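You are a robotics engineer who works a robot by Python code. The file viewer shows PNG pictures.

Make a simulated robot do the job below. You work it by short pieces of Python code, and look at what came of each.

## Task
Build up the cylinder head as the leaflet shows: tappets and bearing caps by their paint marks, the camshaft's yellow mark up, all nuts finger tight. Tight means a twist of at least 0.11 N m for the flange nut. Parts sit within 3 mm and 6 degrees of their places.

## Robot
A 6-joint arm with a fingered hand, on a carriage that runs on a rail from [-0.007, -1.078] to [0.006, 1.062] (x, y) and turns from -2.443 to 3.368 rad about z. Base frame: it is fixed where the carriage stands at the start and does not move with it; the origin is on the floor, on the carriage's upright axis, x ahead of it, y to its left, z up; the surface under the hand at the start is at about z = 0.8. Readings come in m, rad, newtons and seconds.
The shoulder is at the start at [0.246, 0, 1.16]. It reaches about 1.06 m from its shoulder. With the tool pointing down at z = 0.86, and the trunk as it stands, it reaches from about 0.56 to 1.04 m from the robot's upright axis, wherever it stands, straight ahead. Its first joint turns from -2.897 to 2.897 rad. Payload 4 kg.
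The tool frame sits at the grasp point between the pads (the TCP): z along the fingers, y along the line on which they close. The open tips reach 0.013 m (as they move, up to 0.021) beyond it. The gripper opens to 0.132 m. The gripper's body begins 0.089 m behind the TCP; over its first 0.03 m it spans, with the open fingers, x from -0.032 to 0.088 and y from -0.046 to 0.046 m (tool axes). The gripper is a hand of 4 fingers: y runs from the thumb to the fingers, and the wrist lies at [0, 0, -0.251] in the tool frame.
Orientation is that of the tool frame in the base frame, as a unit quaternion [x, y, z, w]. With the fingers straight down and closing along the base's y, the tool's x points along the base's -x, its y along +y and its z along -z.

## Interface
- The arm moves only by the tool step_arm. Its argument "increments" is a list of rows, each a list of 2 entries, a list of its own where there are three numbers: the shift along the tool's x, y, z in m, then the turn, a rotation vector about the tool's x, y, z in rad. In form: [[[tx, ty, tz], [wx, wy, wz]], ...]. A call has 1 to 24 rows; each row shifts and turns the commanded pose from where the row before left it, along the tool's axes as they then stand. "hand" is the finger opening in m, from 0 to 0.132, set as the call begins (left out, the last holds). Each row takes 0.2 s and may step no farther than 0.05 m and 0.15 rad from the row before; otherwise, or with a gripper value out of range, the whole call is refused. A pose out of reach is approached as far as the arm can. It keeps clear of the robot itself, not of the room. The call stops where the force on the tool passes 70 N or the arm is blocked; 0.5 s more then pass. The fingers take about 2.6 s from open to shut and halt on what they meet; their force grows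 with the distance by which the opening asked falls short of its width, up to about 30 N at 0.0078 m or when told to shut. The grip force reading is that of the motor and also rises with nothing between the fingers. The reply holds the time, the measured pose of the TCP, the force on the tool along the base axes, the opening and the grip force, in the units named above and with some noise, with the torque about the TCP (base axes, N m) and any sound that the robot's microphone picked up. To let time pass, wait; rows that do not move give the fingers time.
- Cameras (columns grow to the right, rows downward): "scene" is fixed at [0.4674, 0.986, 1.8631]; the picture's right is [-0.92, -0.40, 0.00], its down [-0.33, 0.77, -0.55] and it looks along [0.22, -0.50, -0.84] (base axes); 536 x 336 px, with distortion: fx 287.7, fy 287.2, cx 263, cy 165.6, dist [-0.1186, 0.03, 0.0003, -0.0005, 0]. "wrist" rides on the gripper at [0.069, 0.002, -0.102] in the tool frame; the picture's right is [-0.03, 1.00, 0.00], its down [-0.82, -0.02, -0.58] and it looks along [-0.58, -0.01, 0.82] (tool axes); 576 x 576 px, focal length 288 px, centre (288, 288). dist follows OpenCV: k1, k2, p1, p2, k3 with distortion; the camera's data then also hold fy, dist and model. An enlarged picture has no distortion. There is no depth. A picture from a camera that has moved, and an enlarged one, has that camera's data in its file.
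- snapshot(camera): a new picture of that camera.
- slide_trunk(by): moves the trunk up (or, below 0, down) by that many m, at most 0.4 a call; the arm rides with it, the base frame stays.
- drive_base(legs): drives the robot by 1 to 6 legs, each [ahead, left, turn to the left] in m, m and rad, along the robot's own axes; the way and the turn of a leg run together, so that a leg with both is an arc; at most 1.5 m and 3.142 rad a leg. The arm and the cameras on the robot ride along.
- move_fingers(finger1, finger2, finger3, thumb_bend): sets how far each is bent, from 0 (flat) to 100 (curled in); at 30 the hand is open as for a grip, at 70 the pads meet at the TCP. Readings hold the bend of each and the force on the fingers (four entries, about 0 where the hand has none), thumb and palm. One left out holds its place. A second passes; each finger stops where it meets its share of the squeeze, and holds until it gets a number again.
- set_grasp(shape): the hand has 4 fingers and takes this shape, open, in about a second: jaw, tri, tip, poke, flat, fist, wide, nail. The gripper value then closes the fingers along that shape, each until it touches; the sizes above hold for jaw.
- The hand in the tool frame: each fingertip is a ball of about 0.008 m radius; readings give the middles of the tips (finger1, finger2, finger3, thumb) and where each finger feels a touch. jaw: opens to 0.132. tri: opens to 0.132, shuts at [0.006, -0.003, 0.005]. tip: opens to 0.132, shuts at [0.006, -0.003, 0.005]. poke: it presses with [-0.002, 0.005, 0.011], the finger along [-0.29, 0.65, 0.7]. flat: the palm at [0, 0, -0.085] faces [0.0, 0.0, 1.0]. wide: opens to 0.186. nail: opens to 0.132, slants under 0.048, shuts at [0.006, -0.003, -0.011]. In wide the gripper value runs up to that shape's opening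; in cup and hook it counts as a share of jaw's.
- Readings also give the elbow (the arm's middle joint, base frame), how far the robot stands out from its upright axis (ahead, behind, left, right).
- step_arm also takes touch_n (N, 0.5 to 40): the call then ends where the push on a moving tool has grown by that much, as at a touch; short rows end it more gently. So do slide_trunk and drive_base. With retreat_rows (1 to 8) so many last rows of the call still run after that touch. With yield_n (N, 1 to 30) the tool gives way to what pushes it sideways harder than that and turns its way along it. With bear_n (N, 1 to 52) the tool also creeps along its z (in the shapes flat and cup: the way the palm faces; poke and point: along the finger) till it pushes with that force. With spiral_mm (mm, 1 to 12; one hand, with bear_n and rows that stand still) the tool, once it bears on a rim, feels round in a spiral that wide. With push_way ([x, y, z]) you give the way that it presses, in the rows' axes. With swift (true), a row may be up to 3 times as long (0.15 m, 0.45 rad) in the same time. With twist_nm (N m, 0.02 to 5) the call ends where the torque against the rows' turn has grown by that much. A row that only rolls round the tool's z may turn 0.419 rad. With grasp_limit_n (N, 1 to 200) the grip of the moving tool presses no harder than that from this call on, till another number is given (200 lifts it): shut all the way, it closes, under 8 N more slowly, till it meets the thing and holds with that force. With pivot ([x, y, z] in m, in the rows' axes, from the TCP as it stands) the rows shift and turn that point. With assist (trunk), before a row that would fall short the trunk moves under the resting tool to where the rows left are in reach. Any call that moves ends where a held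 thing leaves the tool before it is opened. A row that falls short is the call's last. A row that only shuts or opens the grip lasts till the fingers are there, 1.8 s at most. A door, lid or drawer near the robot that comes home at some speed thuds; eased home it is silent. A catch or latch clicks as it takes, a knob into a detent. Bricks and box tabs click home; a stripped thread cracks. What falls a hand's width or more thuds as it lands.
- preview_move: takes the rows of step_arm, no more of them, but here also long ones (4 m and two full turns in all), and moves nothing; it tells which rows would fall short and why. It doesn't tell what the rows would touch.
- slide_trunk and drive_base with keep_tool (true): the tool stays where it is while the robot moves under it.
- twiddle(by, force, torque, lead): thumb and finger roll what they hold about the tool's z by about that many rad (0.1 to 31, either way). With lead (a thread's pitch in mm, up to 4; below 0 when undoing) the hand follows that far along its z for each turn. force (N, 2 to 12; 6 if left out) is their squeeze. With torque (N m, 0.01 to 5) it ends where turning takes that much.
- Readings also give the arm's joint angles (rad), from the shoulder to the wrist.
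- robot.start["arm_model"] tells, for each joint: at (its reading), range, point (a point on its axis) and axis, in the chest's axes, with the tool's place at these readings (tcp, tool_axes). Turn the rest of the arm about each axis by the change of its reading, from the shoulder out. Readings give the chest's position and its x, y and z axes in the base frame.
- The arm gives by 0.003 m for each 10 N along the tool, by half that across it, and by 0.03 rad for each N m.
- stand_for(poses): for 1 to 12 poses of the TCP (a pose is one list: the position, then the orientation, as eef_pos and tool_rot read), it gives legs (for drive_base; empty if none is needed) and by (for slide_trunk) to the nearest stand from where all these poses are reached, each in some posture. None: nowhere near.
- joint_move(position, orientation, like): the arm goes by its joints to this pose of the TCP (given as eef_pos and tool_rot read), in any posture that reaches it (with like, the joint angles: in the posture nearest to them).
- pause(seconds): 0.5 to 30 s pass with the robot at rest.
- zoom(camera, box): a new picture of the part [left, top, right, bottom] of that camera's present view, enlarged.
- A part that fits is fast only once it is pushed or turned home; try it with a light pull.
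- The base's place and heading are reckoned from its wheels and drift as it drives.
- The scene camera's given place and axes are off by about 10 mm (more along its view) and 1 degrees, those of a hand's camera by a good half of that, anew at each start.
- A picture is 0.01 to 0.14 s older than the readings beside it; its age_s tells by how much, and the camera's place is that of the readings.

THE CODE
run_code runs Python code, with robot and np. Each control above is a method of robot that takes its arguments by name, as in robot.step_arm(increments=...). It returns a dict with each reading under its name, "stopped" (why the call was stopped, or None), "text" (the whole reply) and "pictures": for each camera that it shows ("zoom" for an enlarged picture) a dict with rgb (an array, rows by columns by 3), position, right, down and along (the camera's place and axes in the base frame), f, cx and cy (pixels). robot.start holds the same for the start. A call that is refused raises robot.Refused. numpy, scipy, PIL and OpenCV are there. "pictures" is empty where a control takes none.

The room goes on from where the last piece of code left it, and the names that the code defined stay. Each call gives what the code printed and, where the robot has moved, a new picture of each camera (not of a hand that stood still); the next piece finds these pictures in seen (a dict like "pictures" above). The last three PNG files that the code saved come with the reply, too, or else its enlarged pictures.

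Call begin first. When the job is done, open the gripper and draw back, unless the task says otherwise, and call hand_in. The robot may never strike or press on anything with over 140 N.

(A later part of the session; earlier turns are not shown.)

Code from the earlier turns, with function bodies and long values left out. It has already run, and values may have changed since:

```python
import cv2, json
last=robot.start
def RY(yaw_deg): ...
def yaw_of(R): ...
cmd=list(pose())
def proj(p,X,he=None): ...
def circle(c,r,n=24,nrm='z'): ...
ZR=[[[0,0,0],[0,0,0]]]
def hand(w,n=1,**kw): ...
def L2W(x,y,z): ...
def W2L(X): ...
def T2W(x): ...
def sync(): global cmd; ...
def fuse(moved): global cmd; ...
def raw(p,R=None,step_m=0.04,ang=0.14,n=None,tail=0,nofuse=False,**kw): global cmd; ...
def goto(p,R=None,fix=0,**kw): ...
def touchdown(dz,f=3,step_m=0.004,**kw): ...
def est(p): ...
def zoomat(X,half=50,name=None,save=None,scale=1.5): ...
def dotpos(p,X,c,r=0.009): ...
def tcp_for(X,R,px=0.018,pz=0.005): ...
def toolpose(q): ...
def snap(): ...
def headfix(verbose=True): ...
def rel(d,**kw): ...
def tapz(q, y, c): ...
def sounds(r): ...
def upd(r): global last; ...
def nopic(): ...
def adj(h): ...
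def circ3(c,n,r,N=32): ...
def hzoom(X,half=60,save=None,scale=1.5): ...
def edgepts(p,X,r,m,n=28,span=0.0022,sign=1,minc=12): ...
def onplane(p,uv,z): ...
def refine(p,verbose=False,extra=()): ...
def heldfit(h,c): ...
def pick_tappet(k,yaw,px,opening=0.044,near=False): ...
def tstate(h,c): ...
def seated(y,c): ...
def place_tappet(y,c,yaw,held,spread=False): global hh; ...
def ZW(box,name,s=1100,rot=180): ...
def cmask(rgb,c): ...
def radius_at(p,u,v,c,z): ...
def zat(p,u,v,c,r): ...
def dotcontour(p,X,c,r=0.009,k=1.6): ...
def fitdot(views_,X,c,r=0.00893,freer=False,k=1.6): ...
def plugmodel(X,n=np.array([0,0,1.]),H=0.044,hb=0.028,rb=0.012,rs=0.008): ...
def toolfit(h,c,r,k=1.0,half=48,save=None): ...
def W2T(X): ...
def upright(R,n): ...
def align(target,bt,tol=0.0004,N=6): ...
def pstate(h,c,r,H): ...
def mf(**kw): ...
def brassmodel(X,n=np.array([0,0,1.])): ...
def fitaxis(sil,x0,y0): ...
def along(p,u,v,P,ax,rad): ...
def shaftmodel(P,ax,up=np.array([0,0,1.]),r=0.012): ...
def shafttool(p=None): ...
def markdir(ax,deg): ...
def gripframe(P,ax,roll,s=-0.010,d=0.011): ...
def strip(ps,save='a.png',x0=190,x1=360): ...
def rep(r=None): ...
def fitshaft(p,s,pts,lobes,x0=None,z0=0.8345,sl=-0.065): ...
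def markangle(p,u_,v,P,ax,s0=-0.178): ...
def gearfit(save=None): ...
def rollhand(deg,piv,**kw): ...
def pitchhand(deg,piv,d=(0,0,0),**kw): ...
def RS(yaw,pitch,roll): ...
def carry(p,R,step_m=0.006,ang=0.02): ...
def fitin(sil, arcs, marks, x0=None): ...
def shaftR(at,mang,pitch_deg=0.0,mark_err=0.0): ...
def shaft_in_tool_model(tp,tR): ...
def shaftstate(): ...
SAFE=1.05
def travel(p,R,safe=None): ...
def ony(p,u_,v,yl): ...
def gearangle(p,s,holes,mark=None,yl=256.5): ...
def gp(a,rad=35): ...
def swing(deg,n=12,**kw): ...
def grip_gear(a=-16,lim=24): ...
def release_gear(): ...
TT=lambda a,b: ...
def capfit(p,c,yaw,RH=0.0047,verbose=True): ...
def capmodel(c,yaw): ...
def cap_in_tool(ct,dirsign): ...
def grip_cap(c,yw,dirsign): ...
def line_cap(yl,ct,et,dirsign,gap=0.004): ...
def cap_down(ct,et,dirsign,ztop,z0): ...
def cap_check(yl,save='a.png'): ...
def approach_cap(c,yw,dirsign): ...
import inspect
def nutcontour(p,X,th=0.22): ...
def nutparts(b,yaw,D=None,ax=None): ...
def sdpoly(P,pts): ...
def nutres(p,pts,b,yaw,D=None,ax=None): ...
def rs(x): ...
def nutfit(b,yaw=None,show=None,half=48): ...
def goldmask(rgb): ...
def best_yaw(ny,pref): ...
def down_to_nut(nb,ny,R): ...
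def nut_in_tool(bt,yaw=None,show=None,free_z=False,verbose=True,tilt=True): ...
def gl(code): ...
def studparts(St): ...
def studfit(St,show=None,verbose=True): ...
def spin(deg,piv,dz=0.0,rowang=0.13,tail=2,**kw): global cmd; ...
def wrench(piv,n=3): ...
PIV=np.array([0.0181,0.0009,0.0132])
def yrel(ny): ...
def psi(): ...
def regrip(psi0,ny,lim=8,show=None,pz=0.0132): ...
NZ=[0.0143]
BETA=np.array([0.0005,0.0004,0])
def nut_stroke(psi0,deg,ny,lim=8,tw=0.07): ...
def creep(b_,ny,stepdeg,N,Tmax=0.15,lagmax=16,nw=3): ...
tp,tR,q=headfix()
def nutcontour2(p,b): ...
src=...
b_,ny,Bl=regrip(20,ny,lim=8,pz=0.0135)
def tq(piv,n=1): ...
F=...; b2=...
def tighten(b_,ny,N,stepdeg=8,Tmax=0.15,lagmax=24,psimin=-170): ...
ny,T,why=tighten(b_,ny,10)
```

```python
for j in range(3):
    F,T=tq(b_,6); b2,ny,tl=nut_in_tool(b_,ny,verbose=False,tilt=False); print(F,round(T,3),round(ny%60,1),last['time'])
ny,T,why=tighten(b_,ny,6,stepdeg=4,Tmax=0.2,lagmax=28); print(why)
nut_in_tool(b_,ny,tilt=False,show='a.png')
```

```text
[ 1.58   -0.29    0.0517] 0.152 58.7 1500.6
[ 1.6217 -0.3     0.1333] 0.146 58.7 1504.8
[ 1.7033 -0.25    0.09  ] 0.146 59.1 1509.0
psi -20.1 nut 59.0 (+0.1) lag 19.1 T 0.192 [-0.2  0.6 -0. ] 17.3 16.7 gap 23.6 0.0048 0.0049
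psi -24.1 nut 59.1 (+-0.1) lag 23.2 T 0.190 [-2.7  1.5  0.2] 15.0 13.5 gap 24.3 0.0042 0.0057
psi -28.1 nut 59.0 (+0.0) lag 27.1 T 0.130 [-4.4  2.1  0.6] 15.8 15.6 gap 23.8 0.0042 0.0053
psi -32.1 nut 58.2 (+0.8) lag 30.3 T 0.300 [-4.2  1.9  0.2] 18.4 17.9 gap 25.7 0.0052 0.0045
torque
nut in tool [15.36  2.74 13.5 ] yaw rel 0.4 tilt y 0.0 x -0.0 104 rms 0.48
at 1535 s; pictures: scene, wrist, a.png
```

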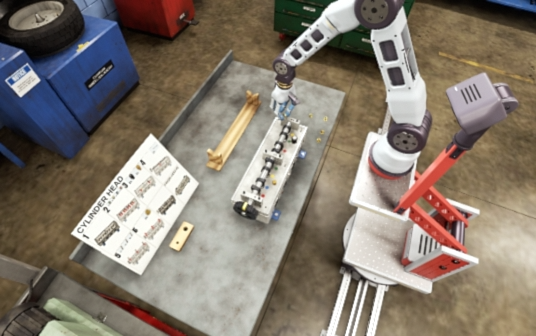

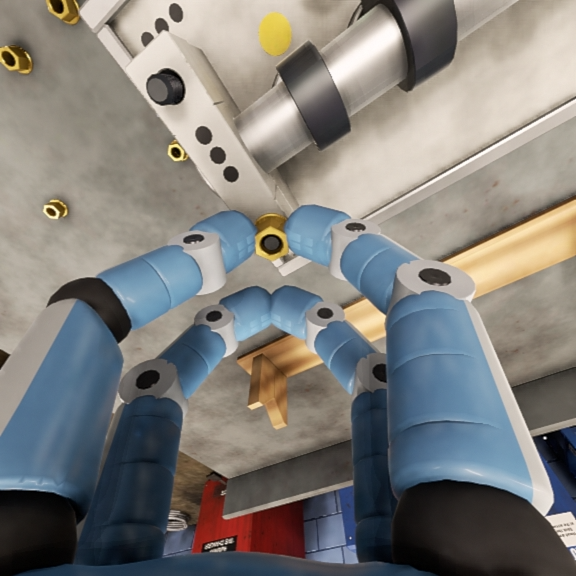

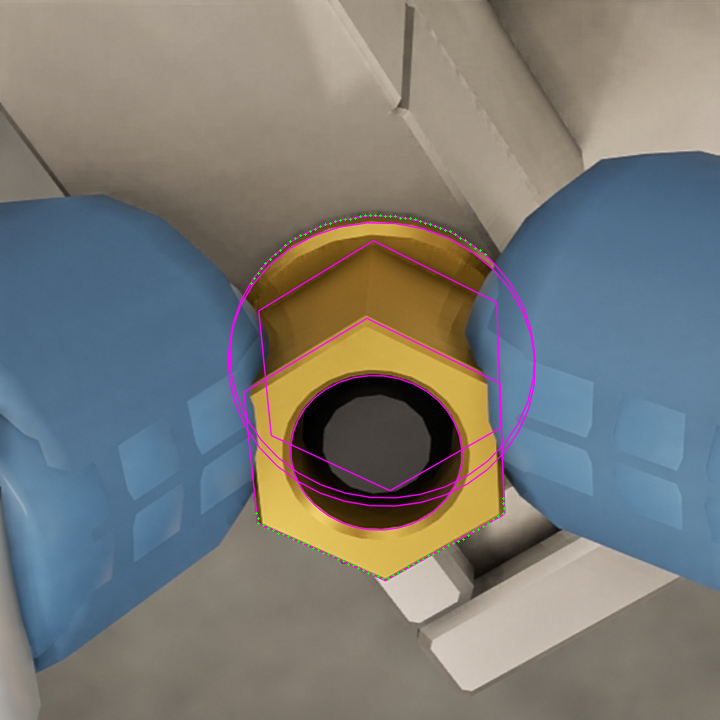

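```python
def letgo(b_,ny,show=None):
    hand(0.026,4); F,T=tq(b_,2); sync()
    b2,ny2,tl=nut_in_tool(b_+[0,0,.001],ny,free_z=True,show=show,verbose=False); print('free: nut %.1f'%(ny2%60),W2L(T2W(b2)),'tilt',tl,F)
    goto(cmd[0]+[0,0,0.03],step_m=0.008)
    return ny2
ny=letgo(b_,ny,'a.png')
tight={(29,-195):ny%60}
# next nut
nb=np.array([0.6229,-0.0125,0.8]); R=RY(-30); hand(0.03)
travel(nb+[0,0,0.04]-R.apply([0.018,0,0]),R); nb,ny=nutfit(nb,show='b.png')
```

```text
free: nut 59.1 [  29.1274 -194.9047   47.3899] tilt [ 0.2842 -0.1329] [-0.155  0.125 -0.08 ]
nut [ 0.6232 -0.0128  0.8   ] yaw 23.3 rms 0.46
at 1544 s; pictures: scene, wrist, a.png, b.png
```

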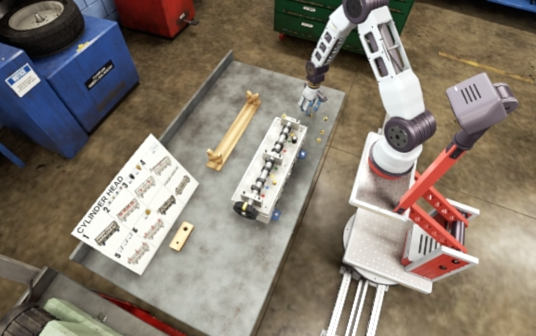

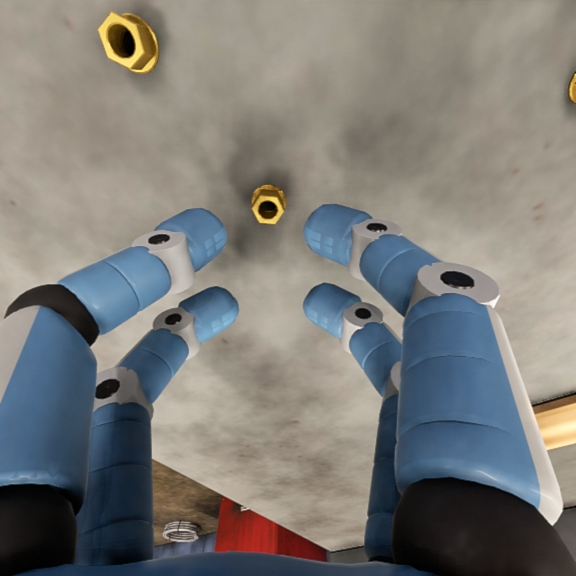

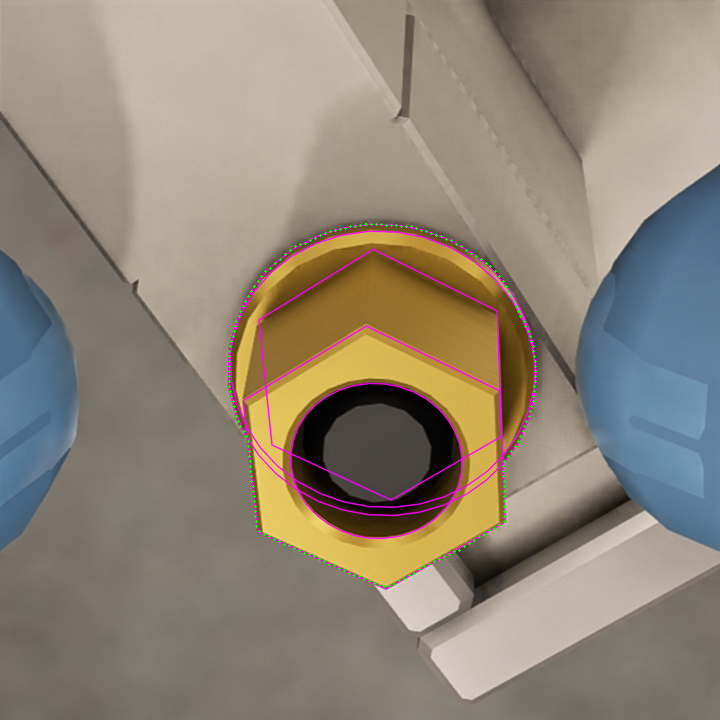

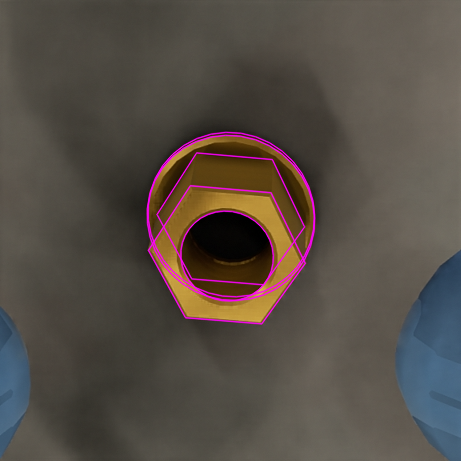

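```python
def best_yaw(ny,pref):
    return pref+((ny-pref+30)%60-30)
def pick_nut(nb,ny,pref):
    R=RY(best_yaw(ny,pref)); nb,ny,bt=down_to_nut(nb,ny,R)
    hand(0.0,1,grasp_limit_n=6); hand(0.0,4); rep()
    if min(last['finger forces'][0],last['finger forces'][4])<2: print('weak hold'); return None
    goto(cmd[0]+[0,0,0.015],step_m=0.004); rep()
    bt[2]-=0.0008
    return nut_in_tool(bt,ny,show='a.png',free_z=True)
bt,ny,tl=pick_nut(nb,ny,-30)
```

```text
nut [ 0.6231 -0.0128  0.8   ] yaw 22.9 rms 0.57
True [ 0.6365 -0.0239  0.814 ]
nut [ 0.6225 -0.0125  0.8   ] yaw 23.1 rms 0.59
[0.0181 0.0005 0.015 ]
[0.6379, -0.0236, 0.8164] [0.14, 0.21, 0.09] [-0.01, -0.01, 0.0] [5.4, 0.0, 0.0, 0.0, 5.3] [(12.1, 4.3), (5.3, 4.1), (-6.0, 3.8), (-13.5, 4.7)] None
[0.6372, -0.025, 0.8295] None [0.0, 0.0, 0.0] [5.4, 0.1, 0.0, 0.1, 5.4] [(12.1, 4.3), (5.3, 4.1), (-6.0, 3.8), (-13.5, 4.7)] None
nut in tool [18.24  0.06 13.44] yaw rel 29.5 tilt y -1.5 x 1.0 101 rms 0.49
at 1551 s; pictures: scene, wrist, a.png
```

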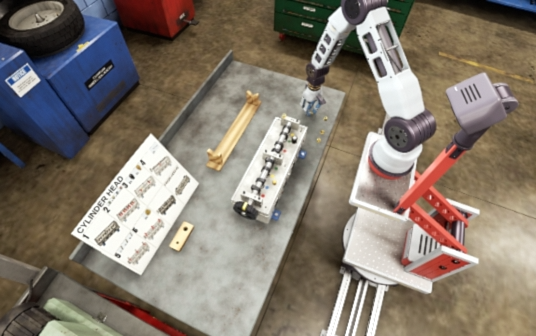

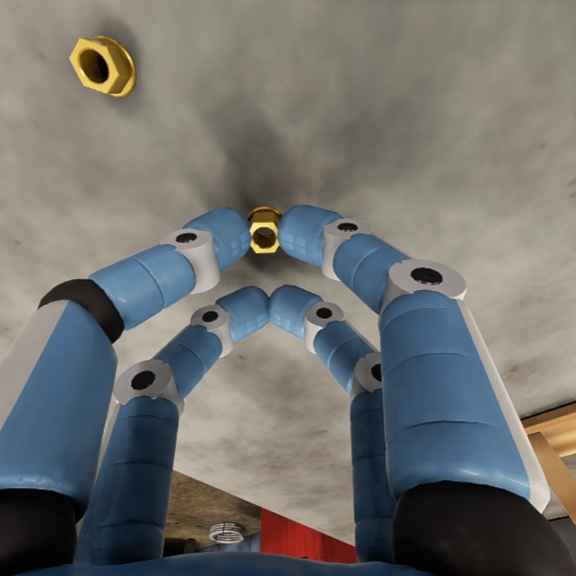

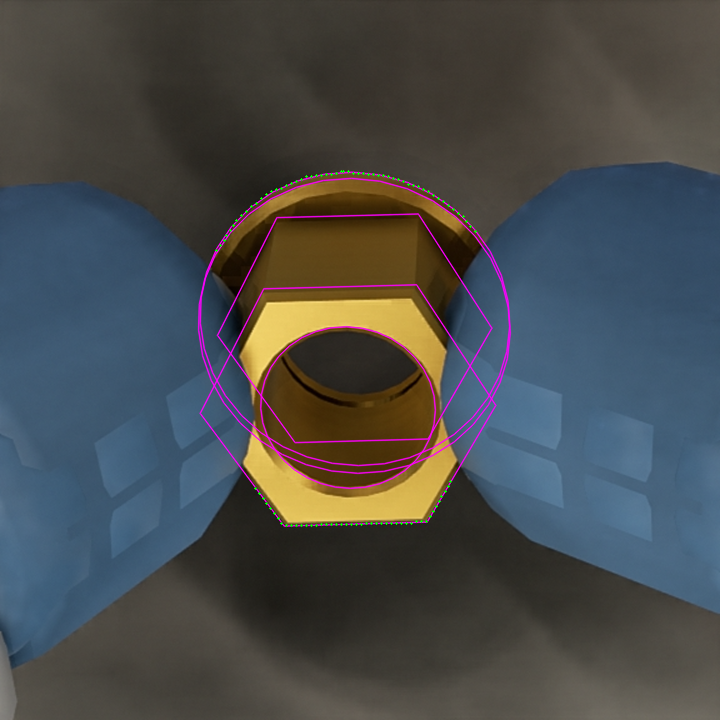

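```python
def psi():
    q=last['joint angles']; az=np.arctan2(cmd[0][1]-0.2407,cmd[0][0]-0.248); g=np.degrees(-q[6]-1.571+az); y=yaw_of(cmd[1])
    return y+360*round((g-y)/360)
def travel2(p,y1):
    p=np.array(p,float)
    if cmd[0][2]<SAFE-0.002: goto([cmd[0][0],cmd[0][1],SAFE],step_m=0.025)
    y0=psi(); top=np.array([p[0],p[1],max(SAFE,p[2])]); n=int(abs(y1-y0)//150)+1; a=cmd[0].copy()
    for k in range(1,n+1): goto(a+(top-a)*k/n,RY(y0+(y1-y0)*k/n),step_m=0.03)
    if p[2]<top[2]: goto(p,RY(y1),step_m=0.02)
def put_on(xl,yl,y1,bt):
    St=L2W(xl,yl,57.7); R=RY(y1)
    travel2(St+[0,0,0.05]-R.apply(bt),y1); goto(St+[0,0,0.036]-R.apply(bt),R,fix=1,step_m=0.01,tail=1)
    bt,ny,tl=nut_in_tool(bt,y1+120)
    if abs(tl).max()>6: print('tilted'); return None
    for k in range(8):
        hand(0.0,2); s_w=studfit(St,'b.png',verbose=k==0); e=s_w-T2W(bt); print(' err',np.round(e*1000,2))
        if np.hypot(*e[:2])<0.00035: break
        if np.hypot(*e[:2])>0.004: print('far off'); return None
        rel([e[0]*.5,e[1]*.5,0],tail=1)
    r=rel([0,0,-0.034],step_m=0.004,touch_n=2.5,tail=1)
    if r['stopped']: print(r['stopped']); return None
    for k in range(4):
        z=W2L(T2W(bt))[2]
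        r=rel([0,0,(52.0-z)/1000],step_m=0.0006,touch_n=1.5,tail=1); F,T=wrench(bt,1); 
        b2,ny,tl=nut_in_tool(bt,ny,show='a.png'); print(W2L(T2W(b2)),F,r['stopped'] is not None)
        if F[2]>0.5 or not r['stopped'] or abs(tl).max()>5: break
    return b2,ny,tl
bt,ny,tl=put_on(-29,-195,-60,bt)
```

```text
nut in tool [18.08  0.   13.44] yaw rel 28.9 tilt y -2.7 x 1.8 114 rms 14.67
stud off [-0.7  1.1] hole [-0.27  0.42] 182 med 0.37
 err [ -0.63   1.34 -35.97]
 err [ -0.29   0.44 -35.97]
 err [ -0.29   0.44 -35.97]
 err [  0.1   -0.46 -35.97]
 err [  0.11  -0.46 -35.97]
 err [  0.09  -0.46 -35.97]
 err [ -0.27   0.42 -35.97]
 err [ -0.28   0.42 -35.97]
nut in tool [18.05  0.28 13.44] yaw rel 29.9 tilt y -2.0 x -0.4 103 rms 4.64
[ -29.135  -194.8402   54.5843] [ 0.1  -0.37  1.02] True
at 1570 s; pictures: scene, wrist, b.png, a.png
```

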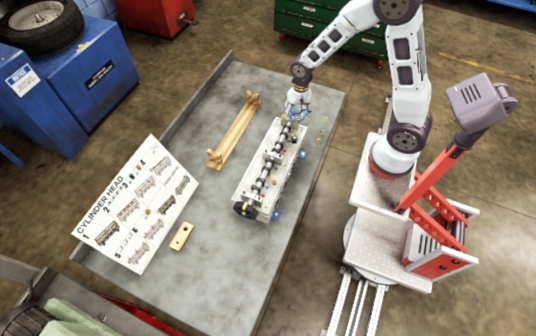

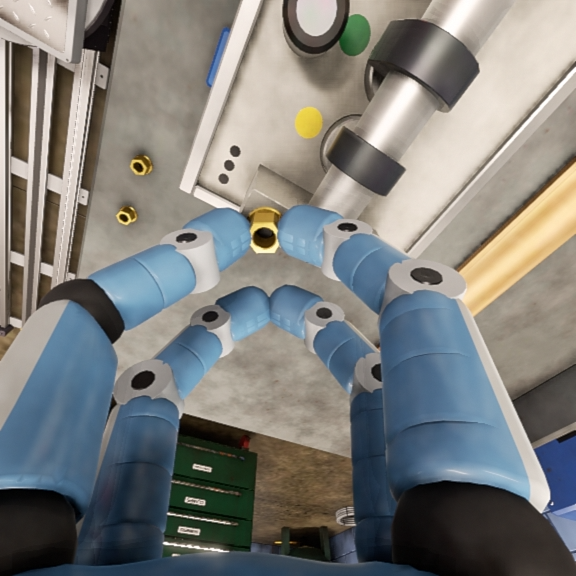

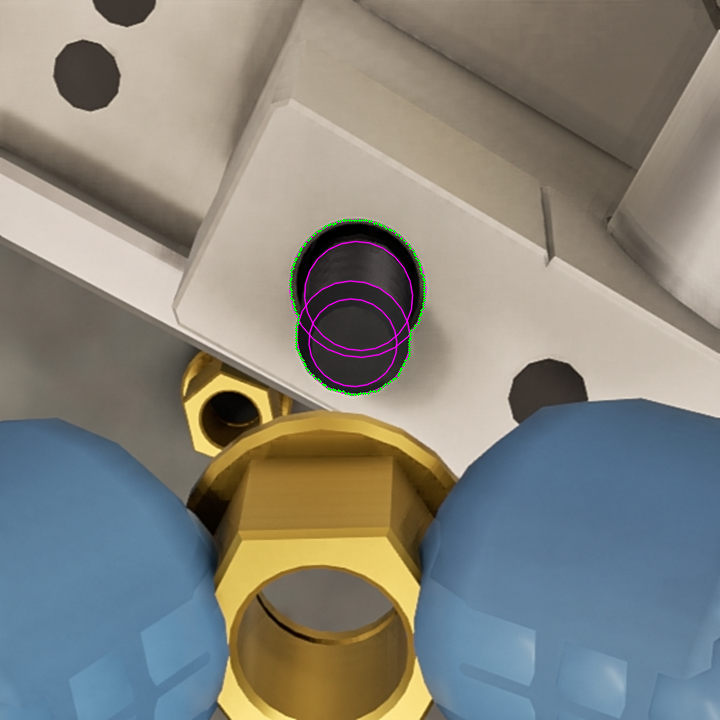

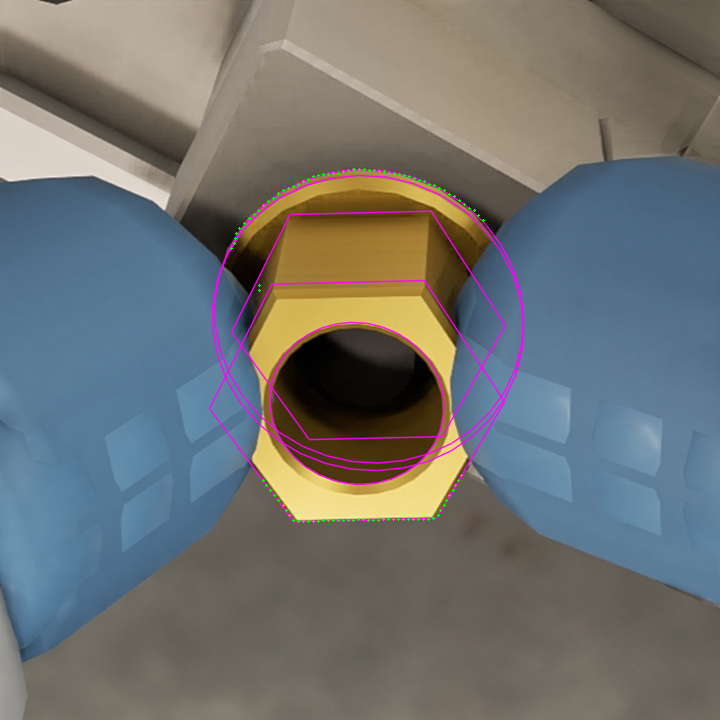

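```python
def start_nut(bt,ny,nsteps,deg=30):
    rel([0,0,-0.0004],tail=1)
    for k in range(nsteps):
        F0=np.array(last['mean force']) if last.get('mean force') else np.zeros(3)
        r=spin(deg,bt-BETA*.5,dz=0.00125*deg/360+(0.0002 if F0[2]<0.3 and k<3 else 0),twist_nm=0.13); F,T=wrench(bt,1); b_,ny,tl=nut_in_tool(bt,ny-deg,verbose=False)
        print(round(psi(),1),r['stopped'],np.round(F,1),round(T,3),np.round(b_*1000,1),'lag %.1f'%yrel(ny),np.round(tl,1),np.round(W2L(T2W(b_)),1))
        if r['stopped'] or np.linalg.norm(F)>5 or abs(tl).max()>6: return ny,False
    F0,_=wrench(bt,2); rel([0,0,0.0012],step_m=0.0004,tail=1); F,T=wrench(bt,2); rel([0,0,-0.0012],step_m=0.0006,tail=1); print('pull',F0[2],F[2])
    nut_in_tool(bt,ny,show='a.png')
    return ny,F[2]<-0.6
ny,ok=start_nut(bt,ny,6); print(ok)
```

```text
-89.6 None [-0.2 -0.4  2.9] 0.037 [17.7  0.3 13.4] lag 3.0 [-0.8 -0.4] [ -29.  -195.3   53.9]
-119.6 None [ 1.2 -0.5  2.5] 0.033 [17.7  0.5 13.4] lag 3.3 [-1.2  0. ] [ -28.9 -195.5   53.8]
-149.6 None [-0.1 -0.3  0.6] 0.024 [17.7  0.4 13.4] lag 3.4 [-2.4 -0. ] [ -29.1 -195.5   53.7]
-179.6 None [-0.6 -0.3  0.6] 0.006 [17.7  0.5 13.4] lag 3.5 [-2.8  0.1] [ -29.2 -195.6   53.6]
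-209.6 None [ 0.1 -1.4  0. ] -0.008 [18.   0.8 13.4] lag 3.3 [-2.7  0.5] [ -29.3 -195.9   53.5]
-239.6 None [-1.2 -1.1 -0.1] 0.039 [18.   1.  13.4] lag 4.1 [-2.6  0. ] [ -29.9 -195.8   53.4]
pull 0.22 -1.805
nut in tool [18.15  0.82 13.44] yaw rel -26.2 tilt y -2.8 x 0.0 100 rms 0.55
True
at 1591 s; pictures: scene, wrist, a.png
```

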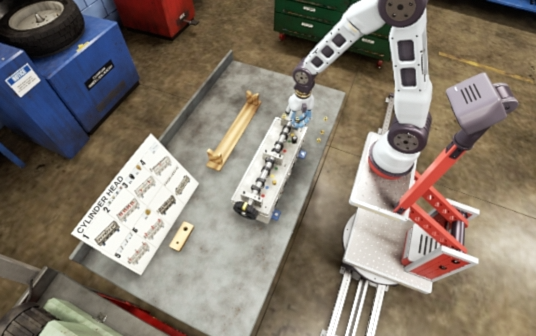

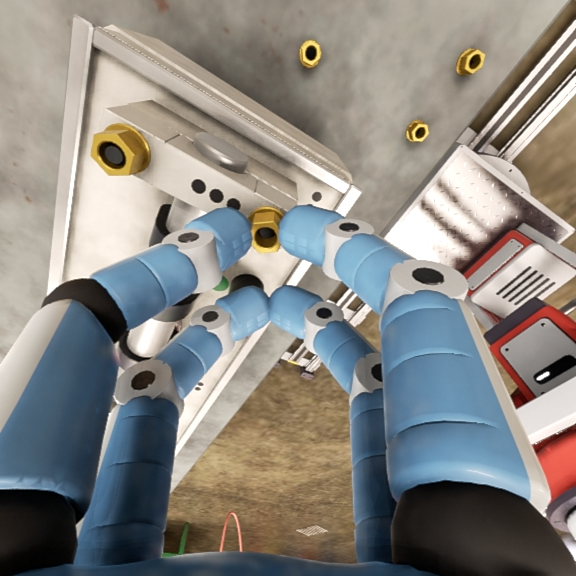

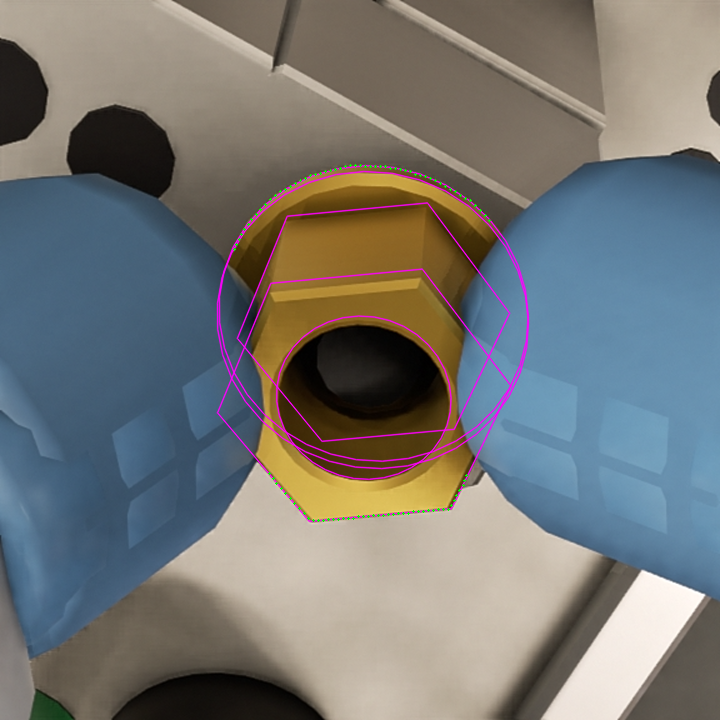

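```python
def run_down(psi0,span,ny,N=14,first_z=0.014):
    NZ[0]=first_z; tot=0
    for k in range(N):
        hand(0.024,3)
        b_,ny,Bl=regrip(psi0,ny,8,pz=0.0135); y0=psi(); r0=yrel(ny); end=psi0-span-3.5; seated=False
        for j in range(4):
            y1=psi(); deg=y1-end
            if deg<3: break
            r=spin(deg,b_-BETA*.7,dz=0.00125*deg/360,twist_nm=0.085,rowang=0.13 if Bl[2]>49 else 0.09); F,T=wrench(b_,1)
            b2,ny,tl=nut_in_tool(b_,ny-(y1-psi()),verbose=False,tilt=False); lag=(yrel(ny)+10)%60-10
            if r['stopped'] or lag>8.5:
                F,T=wrench(b_,2); print('   stop at %.0f lag %.1f T %.3f'%(psi(),lag,T),np.round(F,1),(r['stopped'] or '')[:60])
                if lag>8.5 or T>0.06 or np.linalg.norm(F)>6: seated=True; break
            if not r['stopped']: break
        tot+=y0-psi(); ff=last['finger forces']
        print('base',np.round(Bl,1),'from %.0f to %.0f lag %.1f->%.1f'%(y0,psi(),r0,lag),'F',np.round(F,1),'T %.3f'%T,ff[:5],'total %.0f'%tot)
        if seated: break
    nut_in_tool(b_,ny,show='a.png',tilt=False,verbose=False)
    return b_,ny,seated
b_,ny,seated=run_down(-60,180,ny,N=11)
```

```text
base [ -29.6 -195.3   52.6] from -55 to -244 lag -0.5->3.5 F [-0.8  0.1  0. ] T 0.043 [9.5, 0.0, 0.0, 0.1, 7.9] total 188
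base [ -29.5 -195.    51.9] from -60 to -243 lag 0.3->2.8 F [-1.  -0.3  0.2] T 0.039 [8.4, 0.0, 0.0, 0.0, 7.3] total 371
base [ -29.3 -195.2   50.6] from -61 to -244 lag -0.1->4.8 F [-1.7 -0.8 -0.1] T 0.015 [7.5, 0.1, 0.1, 0.0, 5.6] total 554
base [ -29.5 -194.9   49.5] from -59 to -243 lag 0.2->4.2 F [-0.1 -0.2  0.1] T 0.034 [8.5, 0.0, 0.0, 0.0, 8.0] total 738
base [ -29.1 -195.4   49.4] from -60 to -244 lag -0.3->4.6 F [-0.8  0.8  0.2] T 0.048 [7.1, 0.0, 0.0, 0.1, 6.8] total 922
base [ -29.2 -195.4   48.5] from -59 to -243 lag 0.3->-0.1 F [-0.   1.   0.4] T 0.013 [7.1, 0.0, 0.1, 0.0, 7.6] total 1106
   stop at -243 lag 9.6 T 0.058 [-1.  -0.2  2.1] 
base [ -28.6 -194.5   47.1] from -60 to -243 lag 0.3->9.6 F [-1.  -0.2  2.1] T 0.058 [10.4, 0.0, 0.1, 0.0, 8.7] total 1289
at 1715 s; pictures: scene, wrist, a.png
```

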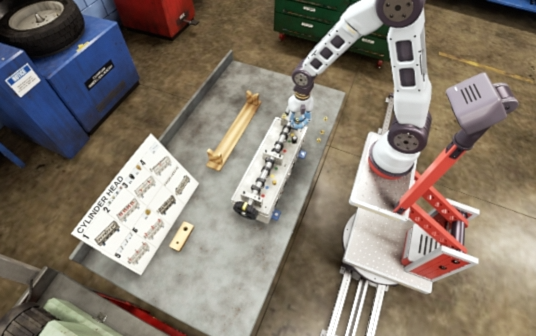

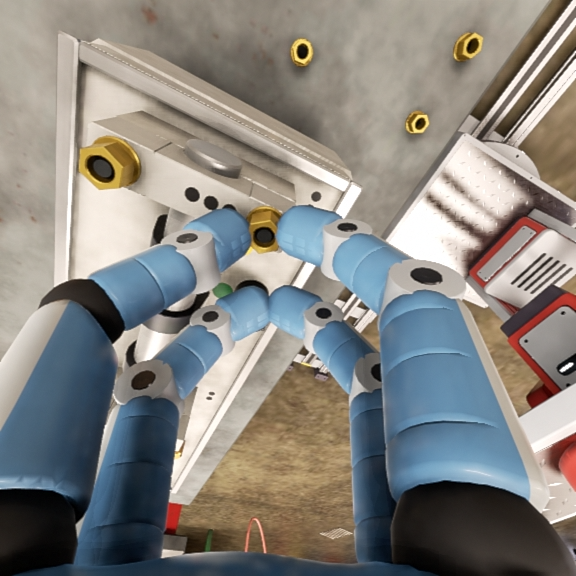

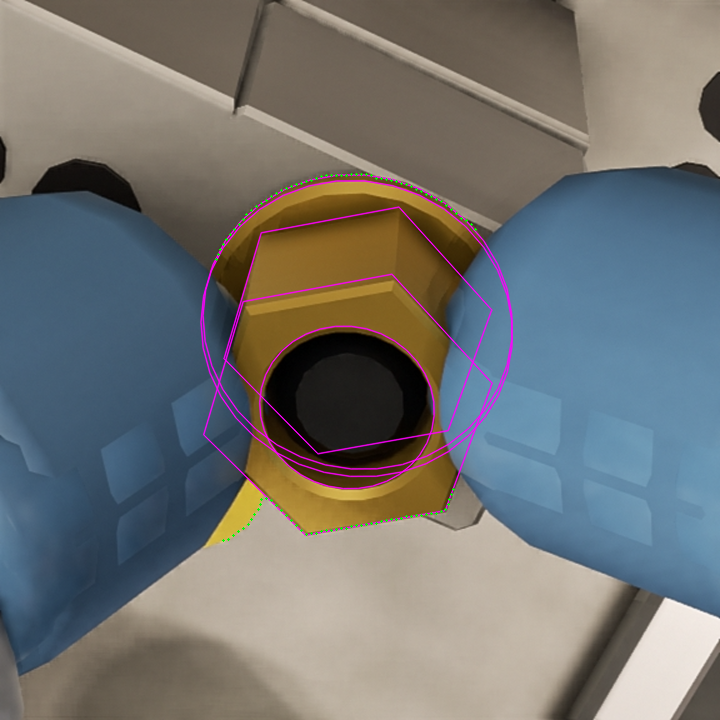

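```python
def tighten(b_,ny,N,psimin,Tmin=0.16):
    why='n'; still=0; stepdeg=8; Tpk=0
    for k in range(N):
        if psi()-stepdeg<psimin: why='range'; break
        spin(stepdeg,b_-BETA*.5,rowang=0.05,tail=1)
        F,T=tq(b_,3)
        if np.hypot(*F[:2])>1.8: rel(np.r_[np.clip(F[:2]*0.00012,-.0005,.0005),0],tail=1)
        F,T=tq(b_,6); b2,ny2,tl=nut_in_tool(b_,ny-stepdeg*.5,verbose=False,tilt=False); dn=ny-ny2; ny=ny2
        tips=last['fingertips']; lag=(yrel(ny)+20)%60-20; print('psi %.1f nut %.1f (+%.1f) lag %.1f T %.3f'%(psi(),ny%60,dn,lag,T),np.round(F,1),last['finger forces'][0],last['finger forces'][4],'gap %.1f'%((tips[0][1]-tips[3][1])*1000))
        if T>0.1 or lag>12: stepdeg=4
        if dn<1.5 and T>Tmin: still+=1
        elif dn>=1.5: still=0
        if still>=2 or (still and T>0.23): why='tight'; break
        if lag>24: why='lag'; break
    return ny,T,why
def finish(psi0,ny,psimin):
    hand(0.024,3); NZ[0]=0.014
    b_,ny,Bl=regrip(psi0,ny,lim=8,pz=0.0138); hand(0.0,4,grasp_limit_n=16); print(Bl,psi(),'nut %.1f'%(ny%60),last['finger forces'])
    ny,T,why=tighten(b_,ny,16,psimin); print(why)
    nut_in_tool(b_,ny,tilt=False,show='a.png')
    return b_,ny,why
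b_,ny,why=finish(-150,ny,-245)
```

```text
[ -29.9114 -195.3064   47.0581] -174.6691239627475 nut 4.9 [13.2, 0.1, 0.1, 0.0, 12.7, 0.0]
psi -182.7 nut 0.6 (+4.2) lag 3.3 T 0.026 [ 1.1 -1.6 -0. ] 14.4 12.7 gap 22.9
psi -190.7 nut 53.5 (+7.1) lag 4.2 T 0.044 [ 1.3 -1.4 -0.1] 14.6 13.2 gap 22.9
psi -198.7 nut 49.2 (+4.3) lag 7.9 T 0.102 [-0.2 -0.2  0. ] 15.4 14.8 gap 22.9
psi -202.7 nut 47.1 (+2.1) lag 9.8 T 0.096 [-0.1 -0.6  0.2] 16.5 14.8 gap 22.9
psi -206.7 nut 45.4 (+1.7) lag 12.1 T 0.118 [ 0.1 -0.7 -0.1] 17.5 15.2 gap 22.9
psi -210.7 nut 42.7 (+2.8) lag 13.3 T 0.123 [-0.2 -0.9 -0. ] 18.0 15.3 gap 22.9
psi -214.7 nut 39.5 (+3.1) lag 14.2 T 0.138 [-0.2 -1.3 -0.1] 18.0 15.3 gap 22.9
psi -218.7 nut 35.5 (+4.1) lag 14.1 T 0.142 [-1.2  0.8 -0.1] 17.1 15.7 gap 22.8
psi -222.7 nut 33.9 (+1.6) lag 16.6 T 0.141 [0.6 0.5 0.1] 16.3 16.5 gap 24.8
psi -226.7 nut 31.2 (+2.7) lag 17.8 T 0.168 [0.1 1.6 0. ] 17.4 17.5 gap 24.6
psi -230.7 nut 31.1 (+0.1) lag 21.7 T 0.143 [ 1.8 -0.4  0.5] 17.1 14.2 gap 24.3
psi -234.7 nut 32.3 (+-1.3) lag 27.0 T -0.009 [ 5.5 -7.   0. ] 13.0 15.1 gap 22.3
lag
nut in tool [14.83  1.3  13.8 ] yaw rel -3.1 tilt y -0.8 x 0.0 103 rms 20.98
at 1807 s; pictures: scene, wrist, a.png
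```

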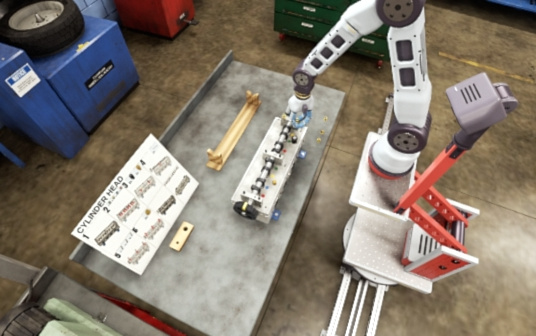

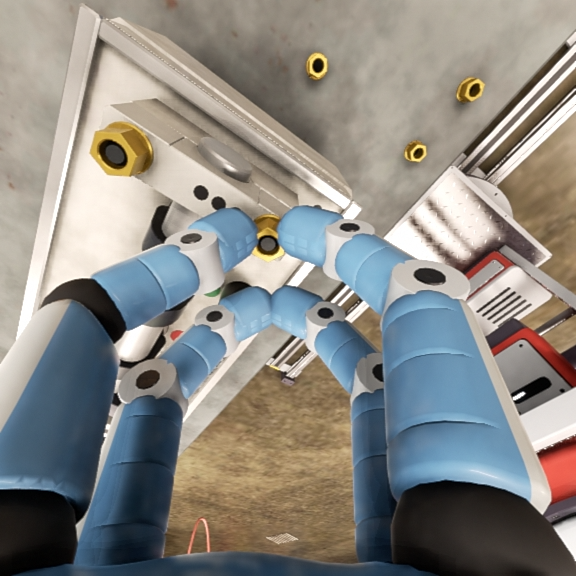

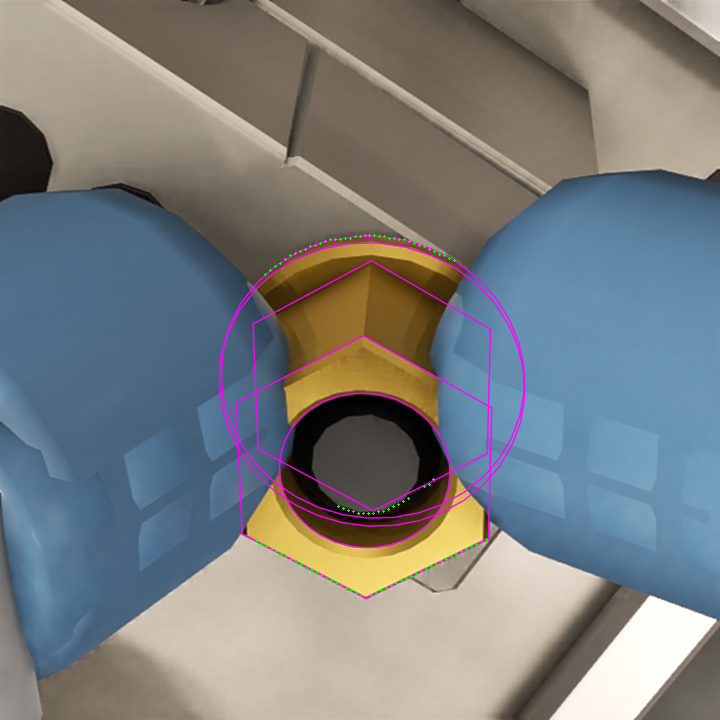

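```python
def tighten(b_,ny,N,psimin,Tgoal=0.175):
    why='n'; stepdeg=8
    for k in range(N):
        if psi()-stepdeg<psimin: why='range'; break
        spin(stepdeg,b_-BETA*.5,rowang=0.05,tail=1)
        F,T=tq(b_,3)
        if np.hypot(*F[:2])>1.8: rel(np.r_[np.clip(F[:2]*0.0001,-.0004,.0004),0],tail=1)
        F,T=tq(b_,6); b2,ny2,tl=nut_in_tool(b_,ny-stepdeg*.5,verbose=False,tilt=False); dn=ny-ny2; ny=ny2
        tips=last['fingertips']; lag=(yrel(ny)+20)%60-20; print('psi %.1f nut %.1f (+%.1f) lag %.1f T %.3f'%(psi(),ny%60,dn,lag,T),np.round(F,1),last['finger forces'][0],last['finger forces'][4],'gap %.1f'%((tips[0][1]-tips[3][1])*1000))
        if T>0.08 or lag>7: stepdeg=4
        if T>Tgoal:
            F,T=tq(b_,10); print('   held %.3f'%T)
            if T>Tgoal-0.015: why='tight'; break
        if lag>18: why='lag'; break
    return ny,T,why
def finish(psi0,ny,psimin,lim=22):
    hand(0.026,4); NZ[0]=0.014
    b_,ny,Bl=regrip(psi0,ny,lim=8,pz=0.0138); hand(0.0,5,grasp_limit_n=lim); print(Bl,psi(),'nut %.1f'%(ny%60),last['finger forces'])
    ny,T,why=tighten(b_,ny,18,psimin); print(why)
    nut_in_tool(b_,ny,tilt=False,show='a.png')
    return b_,ny,why
b_,ny,why=finish(-150,ny,-245)
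```

```text
[ -29.849  -195.2379   47.0902] -147.97288254212233 nut 32.6 [8.3, 0.1, 0.0, 0.0, 9.2, 0.1]
psi -156.0 nut 31.2 (+1.4) lag 7.2 T 0.029 [ 0.2  1.7 -0.1] 20.3 21.4 gap 23.3
psi -160.0 nut 30.2 (+1.0) lag 10.2 T 0.151 [-0.7  0.6 -0.1] 22.6 22.5 gap 23.2
psi -164.0 nut 27.5 (+2.7) lag 11.4 T 0.163 [-0.4  0.7  0.1] 22.7 22.8 gap 22.6
psi -168.0 nut 24.1 (+3.4) lag 12.1 T 0.187 [-0.3  1.7  0.1] 21.7 23.4 gap 22.6
   held 0.144
psi -172.0 nut 17.2 (+6.8) lag 9.2 T 0.102 [-1.6  0.   0. ] 21.3 21.8 gap 23.8
psi -176.0 nut 15.9 (+1.4) lag 11.8 T 0.142 [ 1.3 -0.1  0. ] 22.1 21.7 gap 23.8
psi -180.0 nut 11.0 (+4.9) lag 10.9 T 0.158 [ 0.1  1.5 -0.1] 20.9 22.3 gap 23.6
psi -184.0 nut 7.1 (+3.8) lag 11.1 T 0.167 [-0.6  0.5 -0. ] 22.3 23.0 gap 23.4
psi -188.0 nut 4.8 (+2.4) lag 12.7 T 0.143 [0.7 0.3 0.1] 22.0 22.5 gap 23.2
psi -192.0 nut 1.9 (+2.9) lag 13.9 T 0.200 [0.1 1.2 0. ] 21.7 22.5 gap 22.9
   held 0.165
tight
nut in tool [18.55  1.88 13.03] yaw rel -16.1 tilt y 0.0 x 0.0 91 rms 7.90
at 1908 s; pictures: scene, wrist, a.png
```

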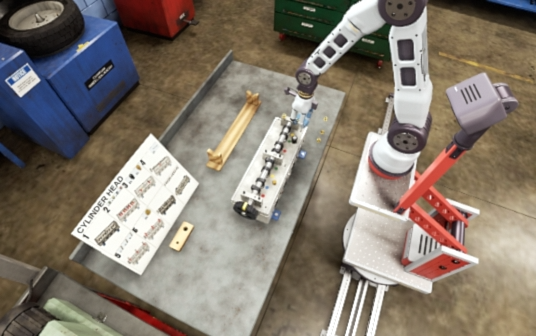

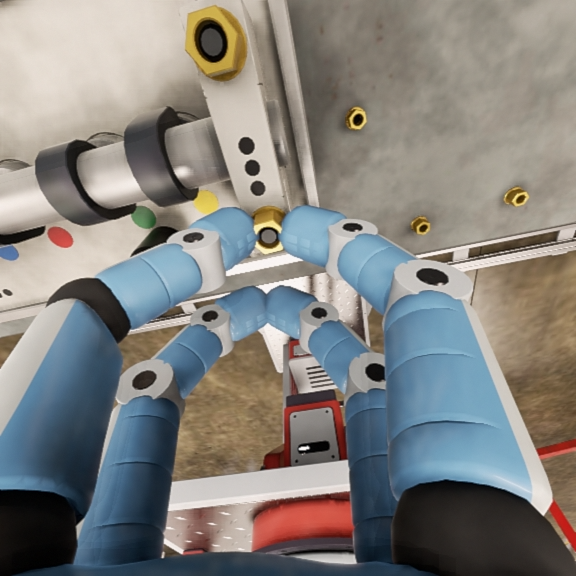

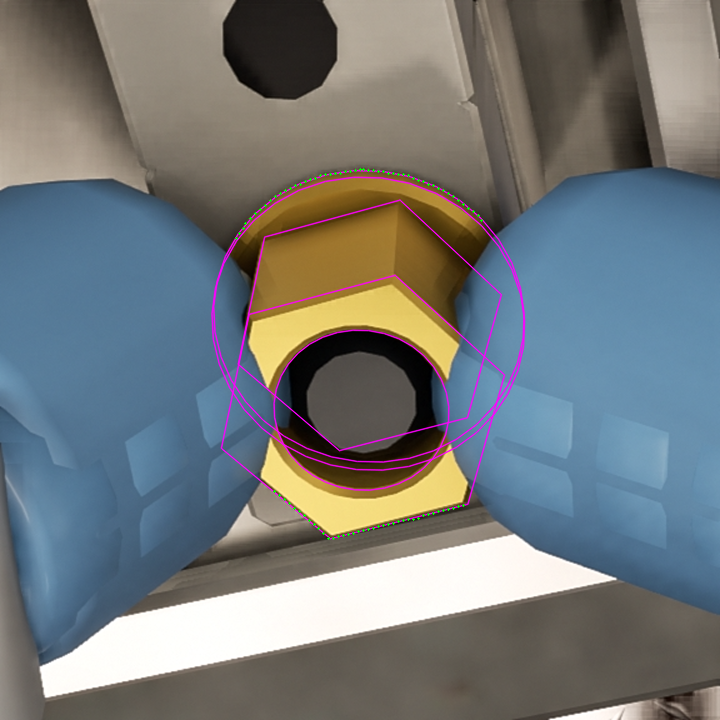

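```python
ny=letgo(b_,ny,'b.png'); tight[(-29,-195)]=ny%60
nb=np.array([0.5481,-0.0204,0.8]); hand(0.03)
pv=robot.preview_move(increments=[[[0,0,0],[0,0,0]]]); 
R=RY(-40)
travel2(nb+[0,0,0.04]-R.apply([0.018,0,0]),-40); nb,ny=nutfit(nb); print(cmd[0],last['eef_pos'],last['joint angles'])
bt,ny,tl=pick_nut(nb,ny,-40)
```

```text
free: nut 2.6 [ -29.9514 -194.9641   48.0377] tilt [ 0.4882 -0.1274] [ 0.02  0.45 -0.13]
nut [ 0.5486 -0.0219  0.8   ] yaw 3.8 rms 0.50
[ 0.5631 -0.0325  0.8411] [0.5623, -0.0324, 0.8419] [0.712, 0.714, 0.0, 2.238, -0.007, 0.194, -1.581]
nut [ 0.5486 -0.0222  0.8   ] yaw 3.4 rms 0.60
True [ 0.5584 -0.038   0.8141]
nut [ 0.549  -0.0224  0.8   ] yaw 3.6 rms 0.59
[0.0183 0.0008 0.015 ]
[0.5584, -0.0385, 0.8143] [-0.06, 0.08, 0.47] [0.0, 0.0, 0.0] [5.5, 0.0, 0.0, 0.0, 5.5] [(15.5, 5.5), (5.0, 6.1), (-7.1, 5.8), (-10.0, 5.3)] None
[0.5584, -0.0386, 0.8297] None [-0.04, 0.01, 0.02] [5.6, 0.0, 0.1, 0.0, 5.6] [(15.5, 5.5), (5.0, 6.1), (-7.1, 5.8), (-10.0, 5.3)] None
nut in tool [18.81  2.68 13.51] yaw rel 29.9 tilt y -1.8 x 0.3 101 rms 4.58
at 1928 s; pictures: scene, wrist, b.png, a.png
```

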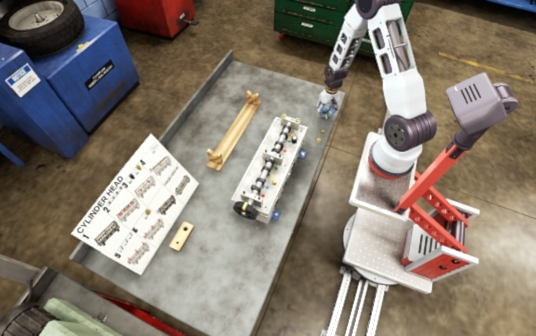

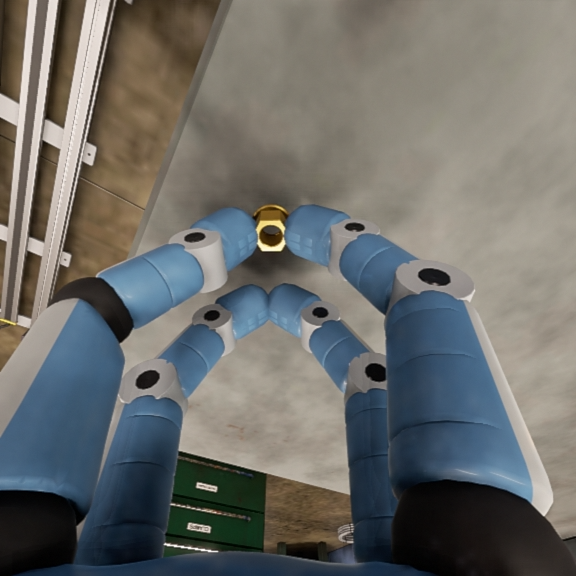

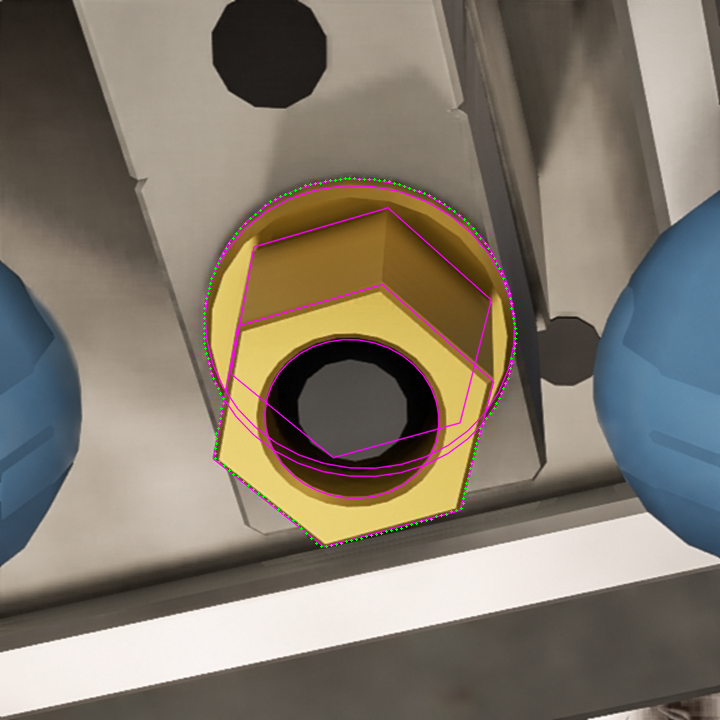

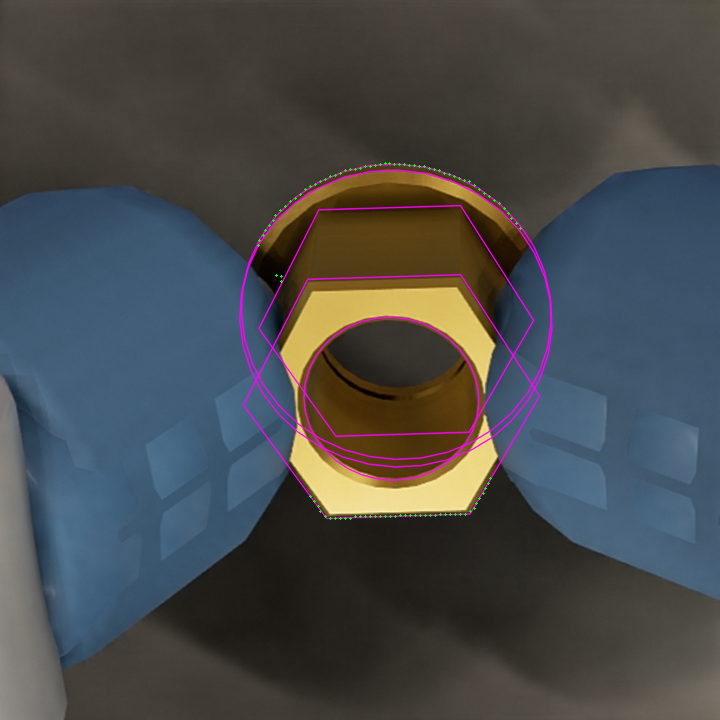

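```python
bt[2]=0.014
res_=put_on(29,0,60,bt)
if res_:
    bt,ny,tl=res_
    if W2L(T2W(bt))[2]<55.3 and abs(tl).max()<5:
        ny,ok=start_nut(bt,ny,4); print(ok)
```

```text
nut in tool [18.3   2.38 14.  ] yaw rel 29.2 tilt y -2.9 x -0.1 114 rms 9.79
stud off [-1.15  0.39] hole [-0.21 -0.13] 177 med 0.32
 err [ -1.55   0.32 -35.92]
 err [ -0.84   0.15 -35.92]
 err [ -0.83   0.14 -35.92]
 err [  0.47  -0.35 -35.92]
 err [  0.06   0.59 -35.92]
 err [ -0.47  -0.73 -35.92]
 err [ -0.14  -0.07 -35.92]
nut in tool [18.29  2.44 14.  ] yaw rel 29.9 tilt y -1.7 x -0.4 102 rms 0.54
[28.3186  0.5808 53.7447] [ 0.65  0.27 -0.76] True
nut in tool [18.23  2.49 14.  ] yaw rel -30.0 tilt y -0.6 x -0.7 102 rms 0.55
[28.8495  0.333  53.9377] [ 0.13 -0.33  0.83] True
29.8 None [ 0.4 -0.4  2.8] 0.051 [18.2  2.1 14. ] lag 1.9 [1.2 0.6] [29.   0.2 53.2]
-0.2 None [ 0.7 -0.3  0.9] -0.014 [18.   2.3 14. ] lag 3.2 [-0.5 -0.4] [29.1  0.5 53.1]
-30.2 None [ 0.4 -0.6  3.1] -0.004 [17.8  2.3 14. ] lag 2.8 [0.4 0.4] [29.3  0.4 53. ]
-60.2 None [ 0.3 -1.7  2.3] 0.044 [17.6  2.5 14. ] lag 4.2 [ 0.4 -0.8] [29.5  0.2 52.9]
pull 2.1799999999999997 -1.3900000000000001
nut in tool [17.91  2.52 14.  ] yaw rel -25.8 tilt y -0.0 x -0.6 100 rms 0.75
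True
at 1965 s; pictures: scene, wrist, b.png, a.png
```

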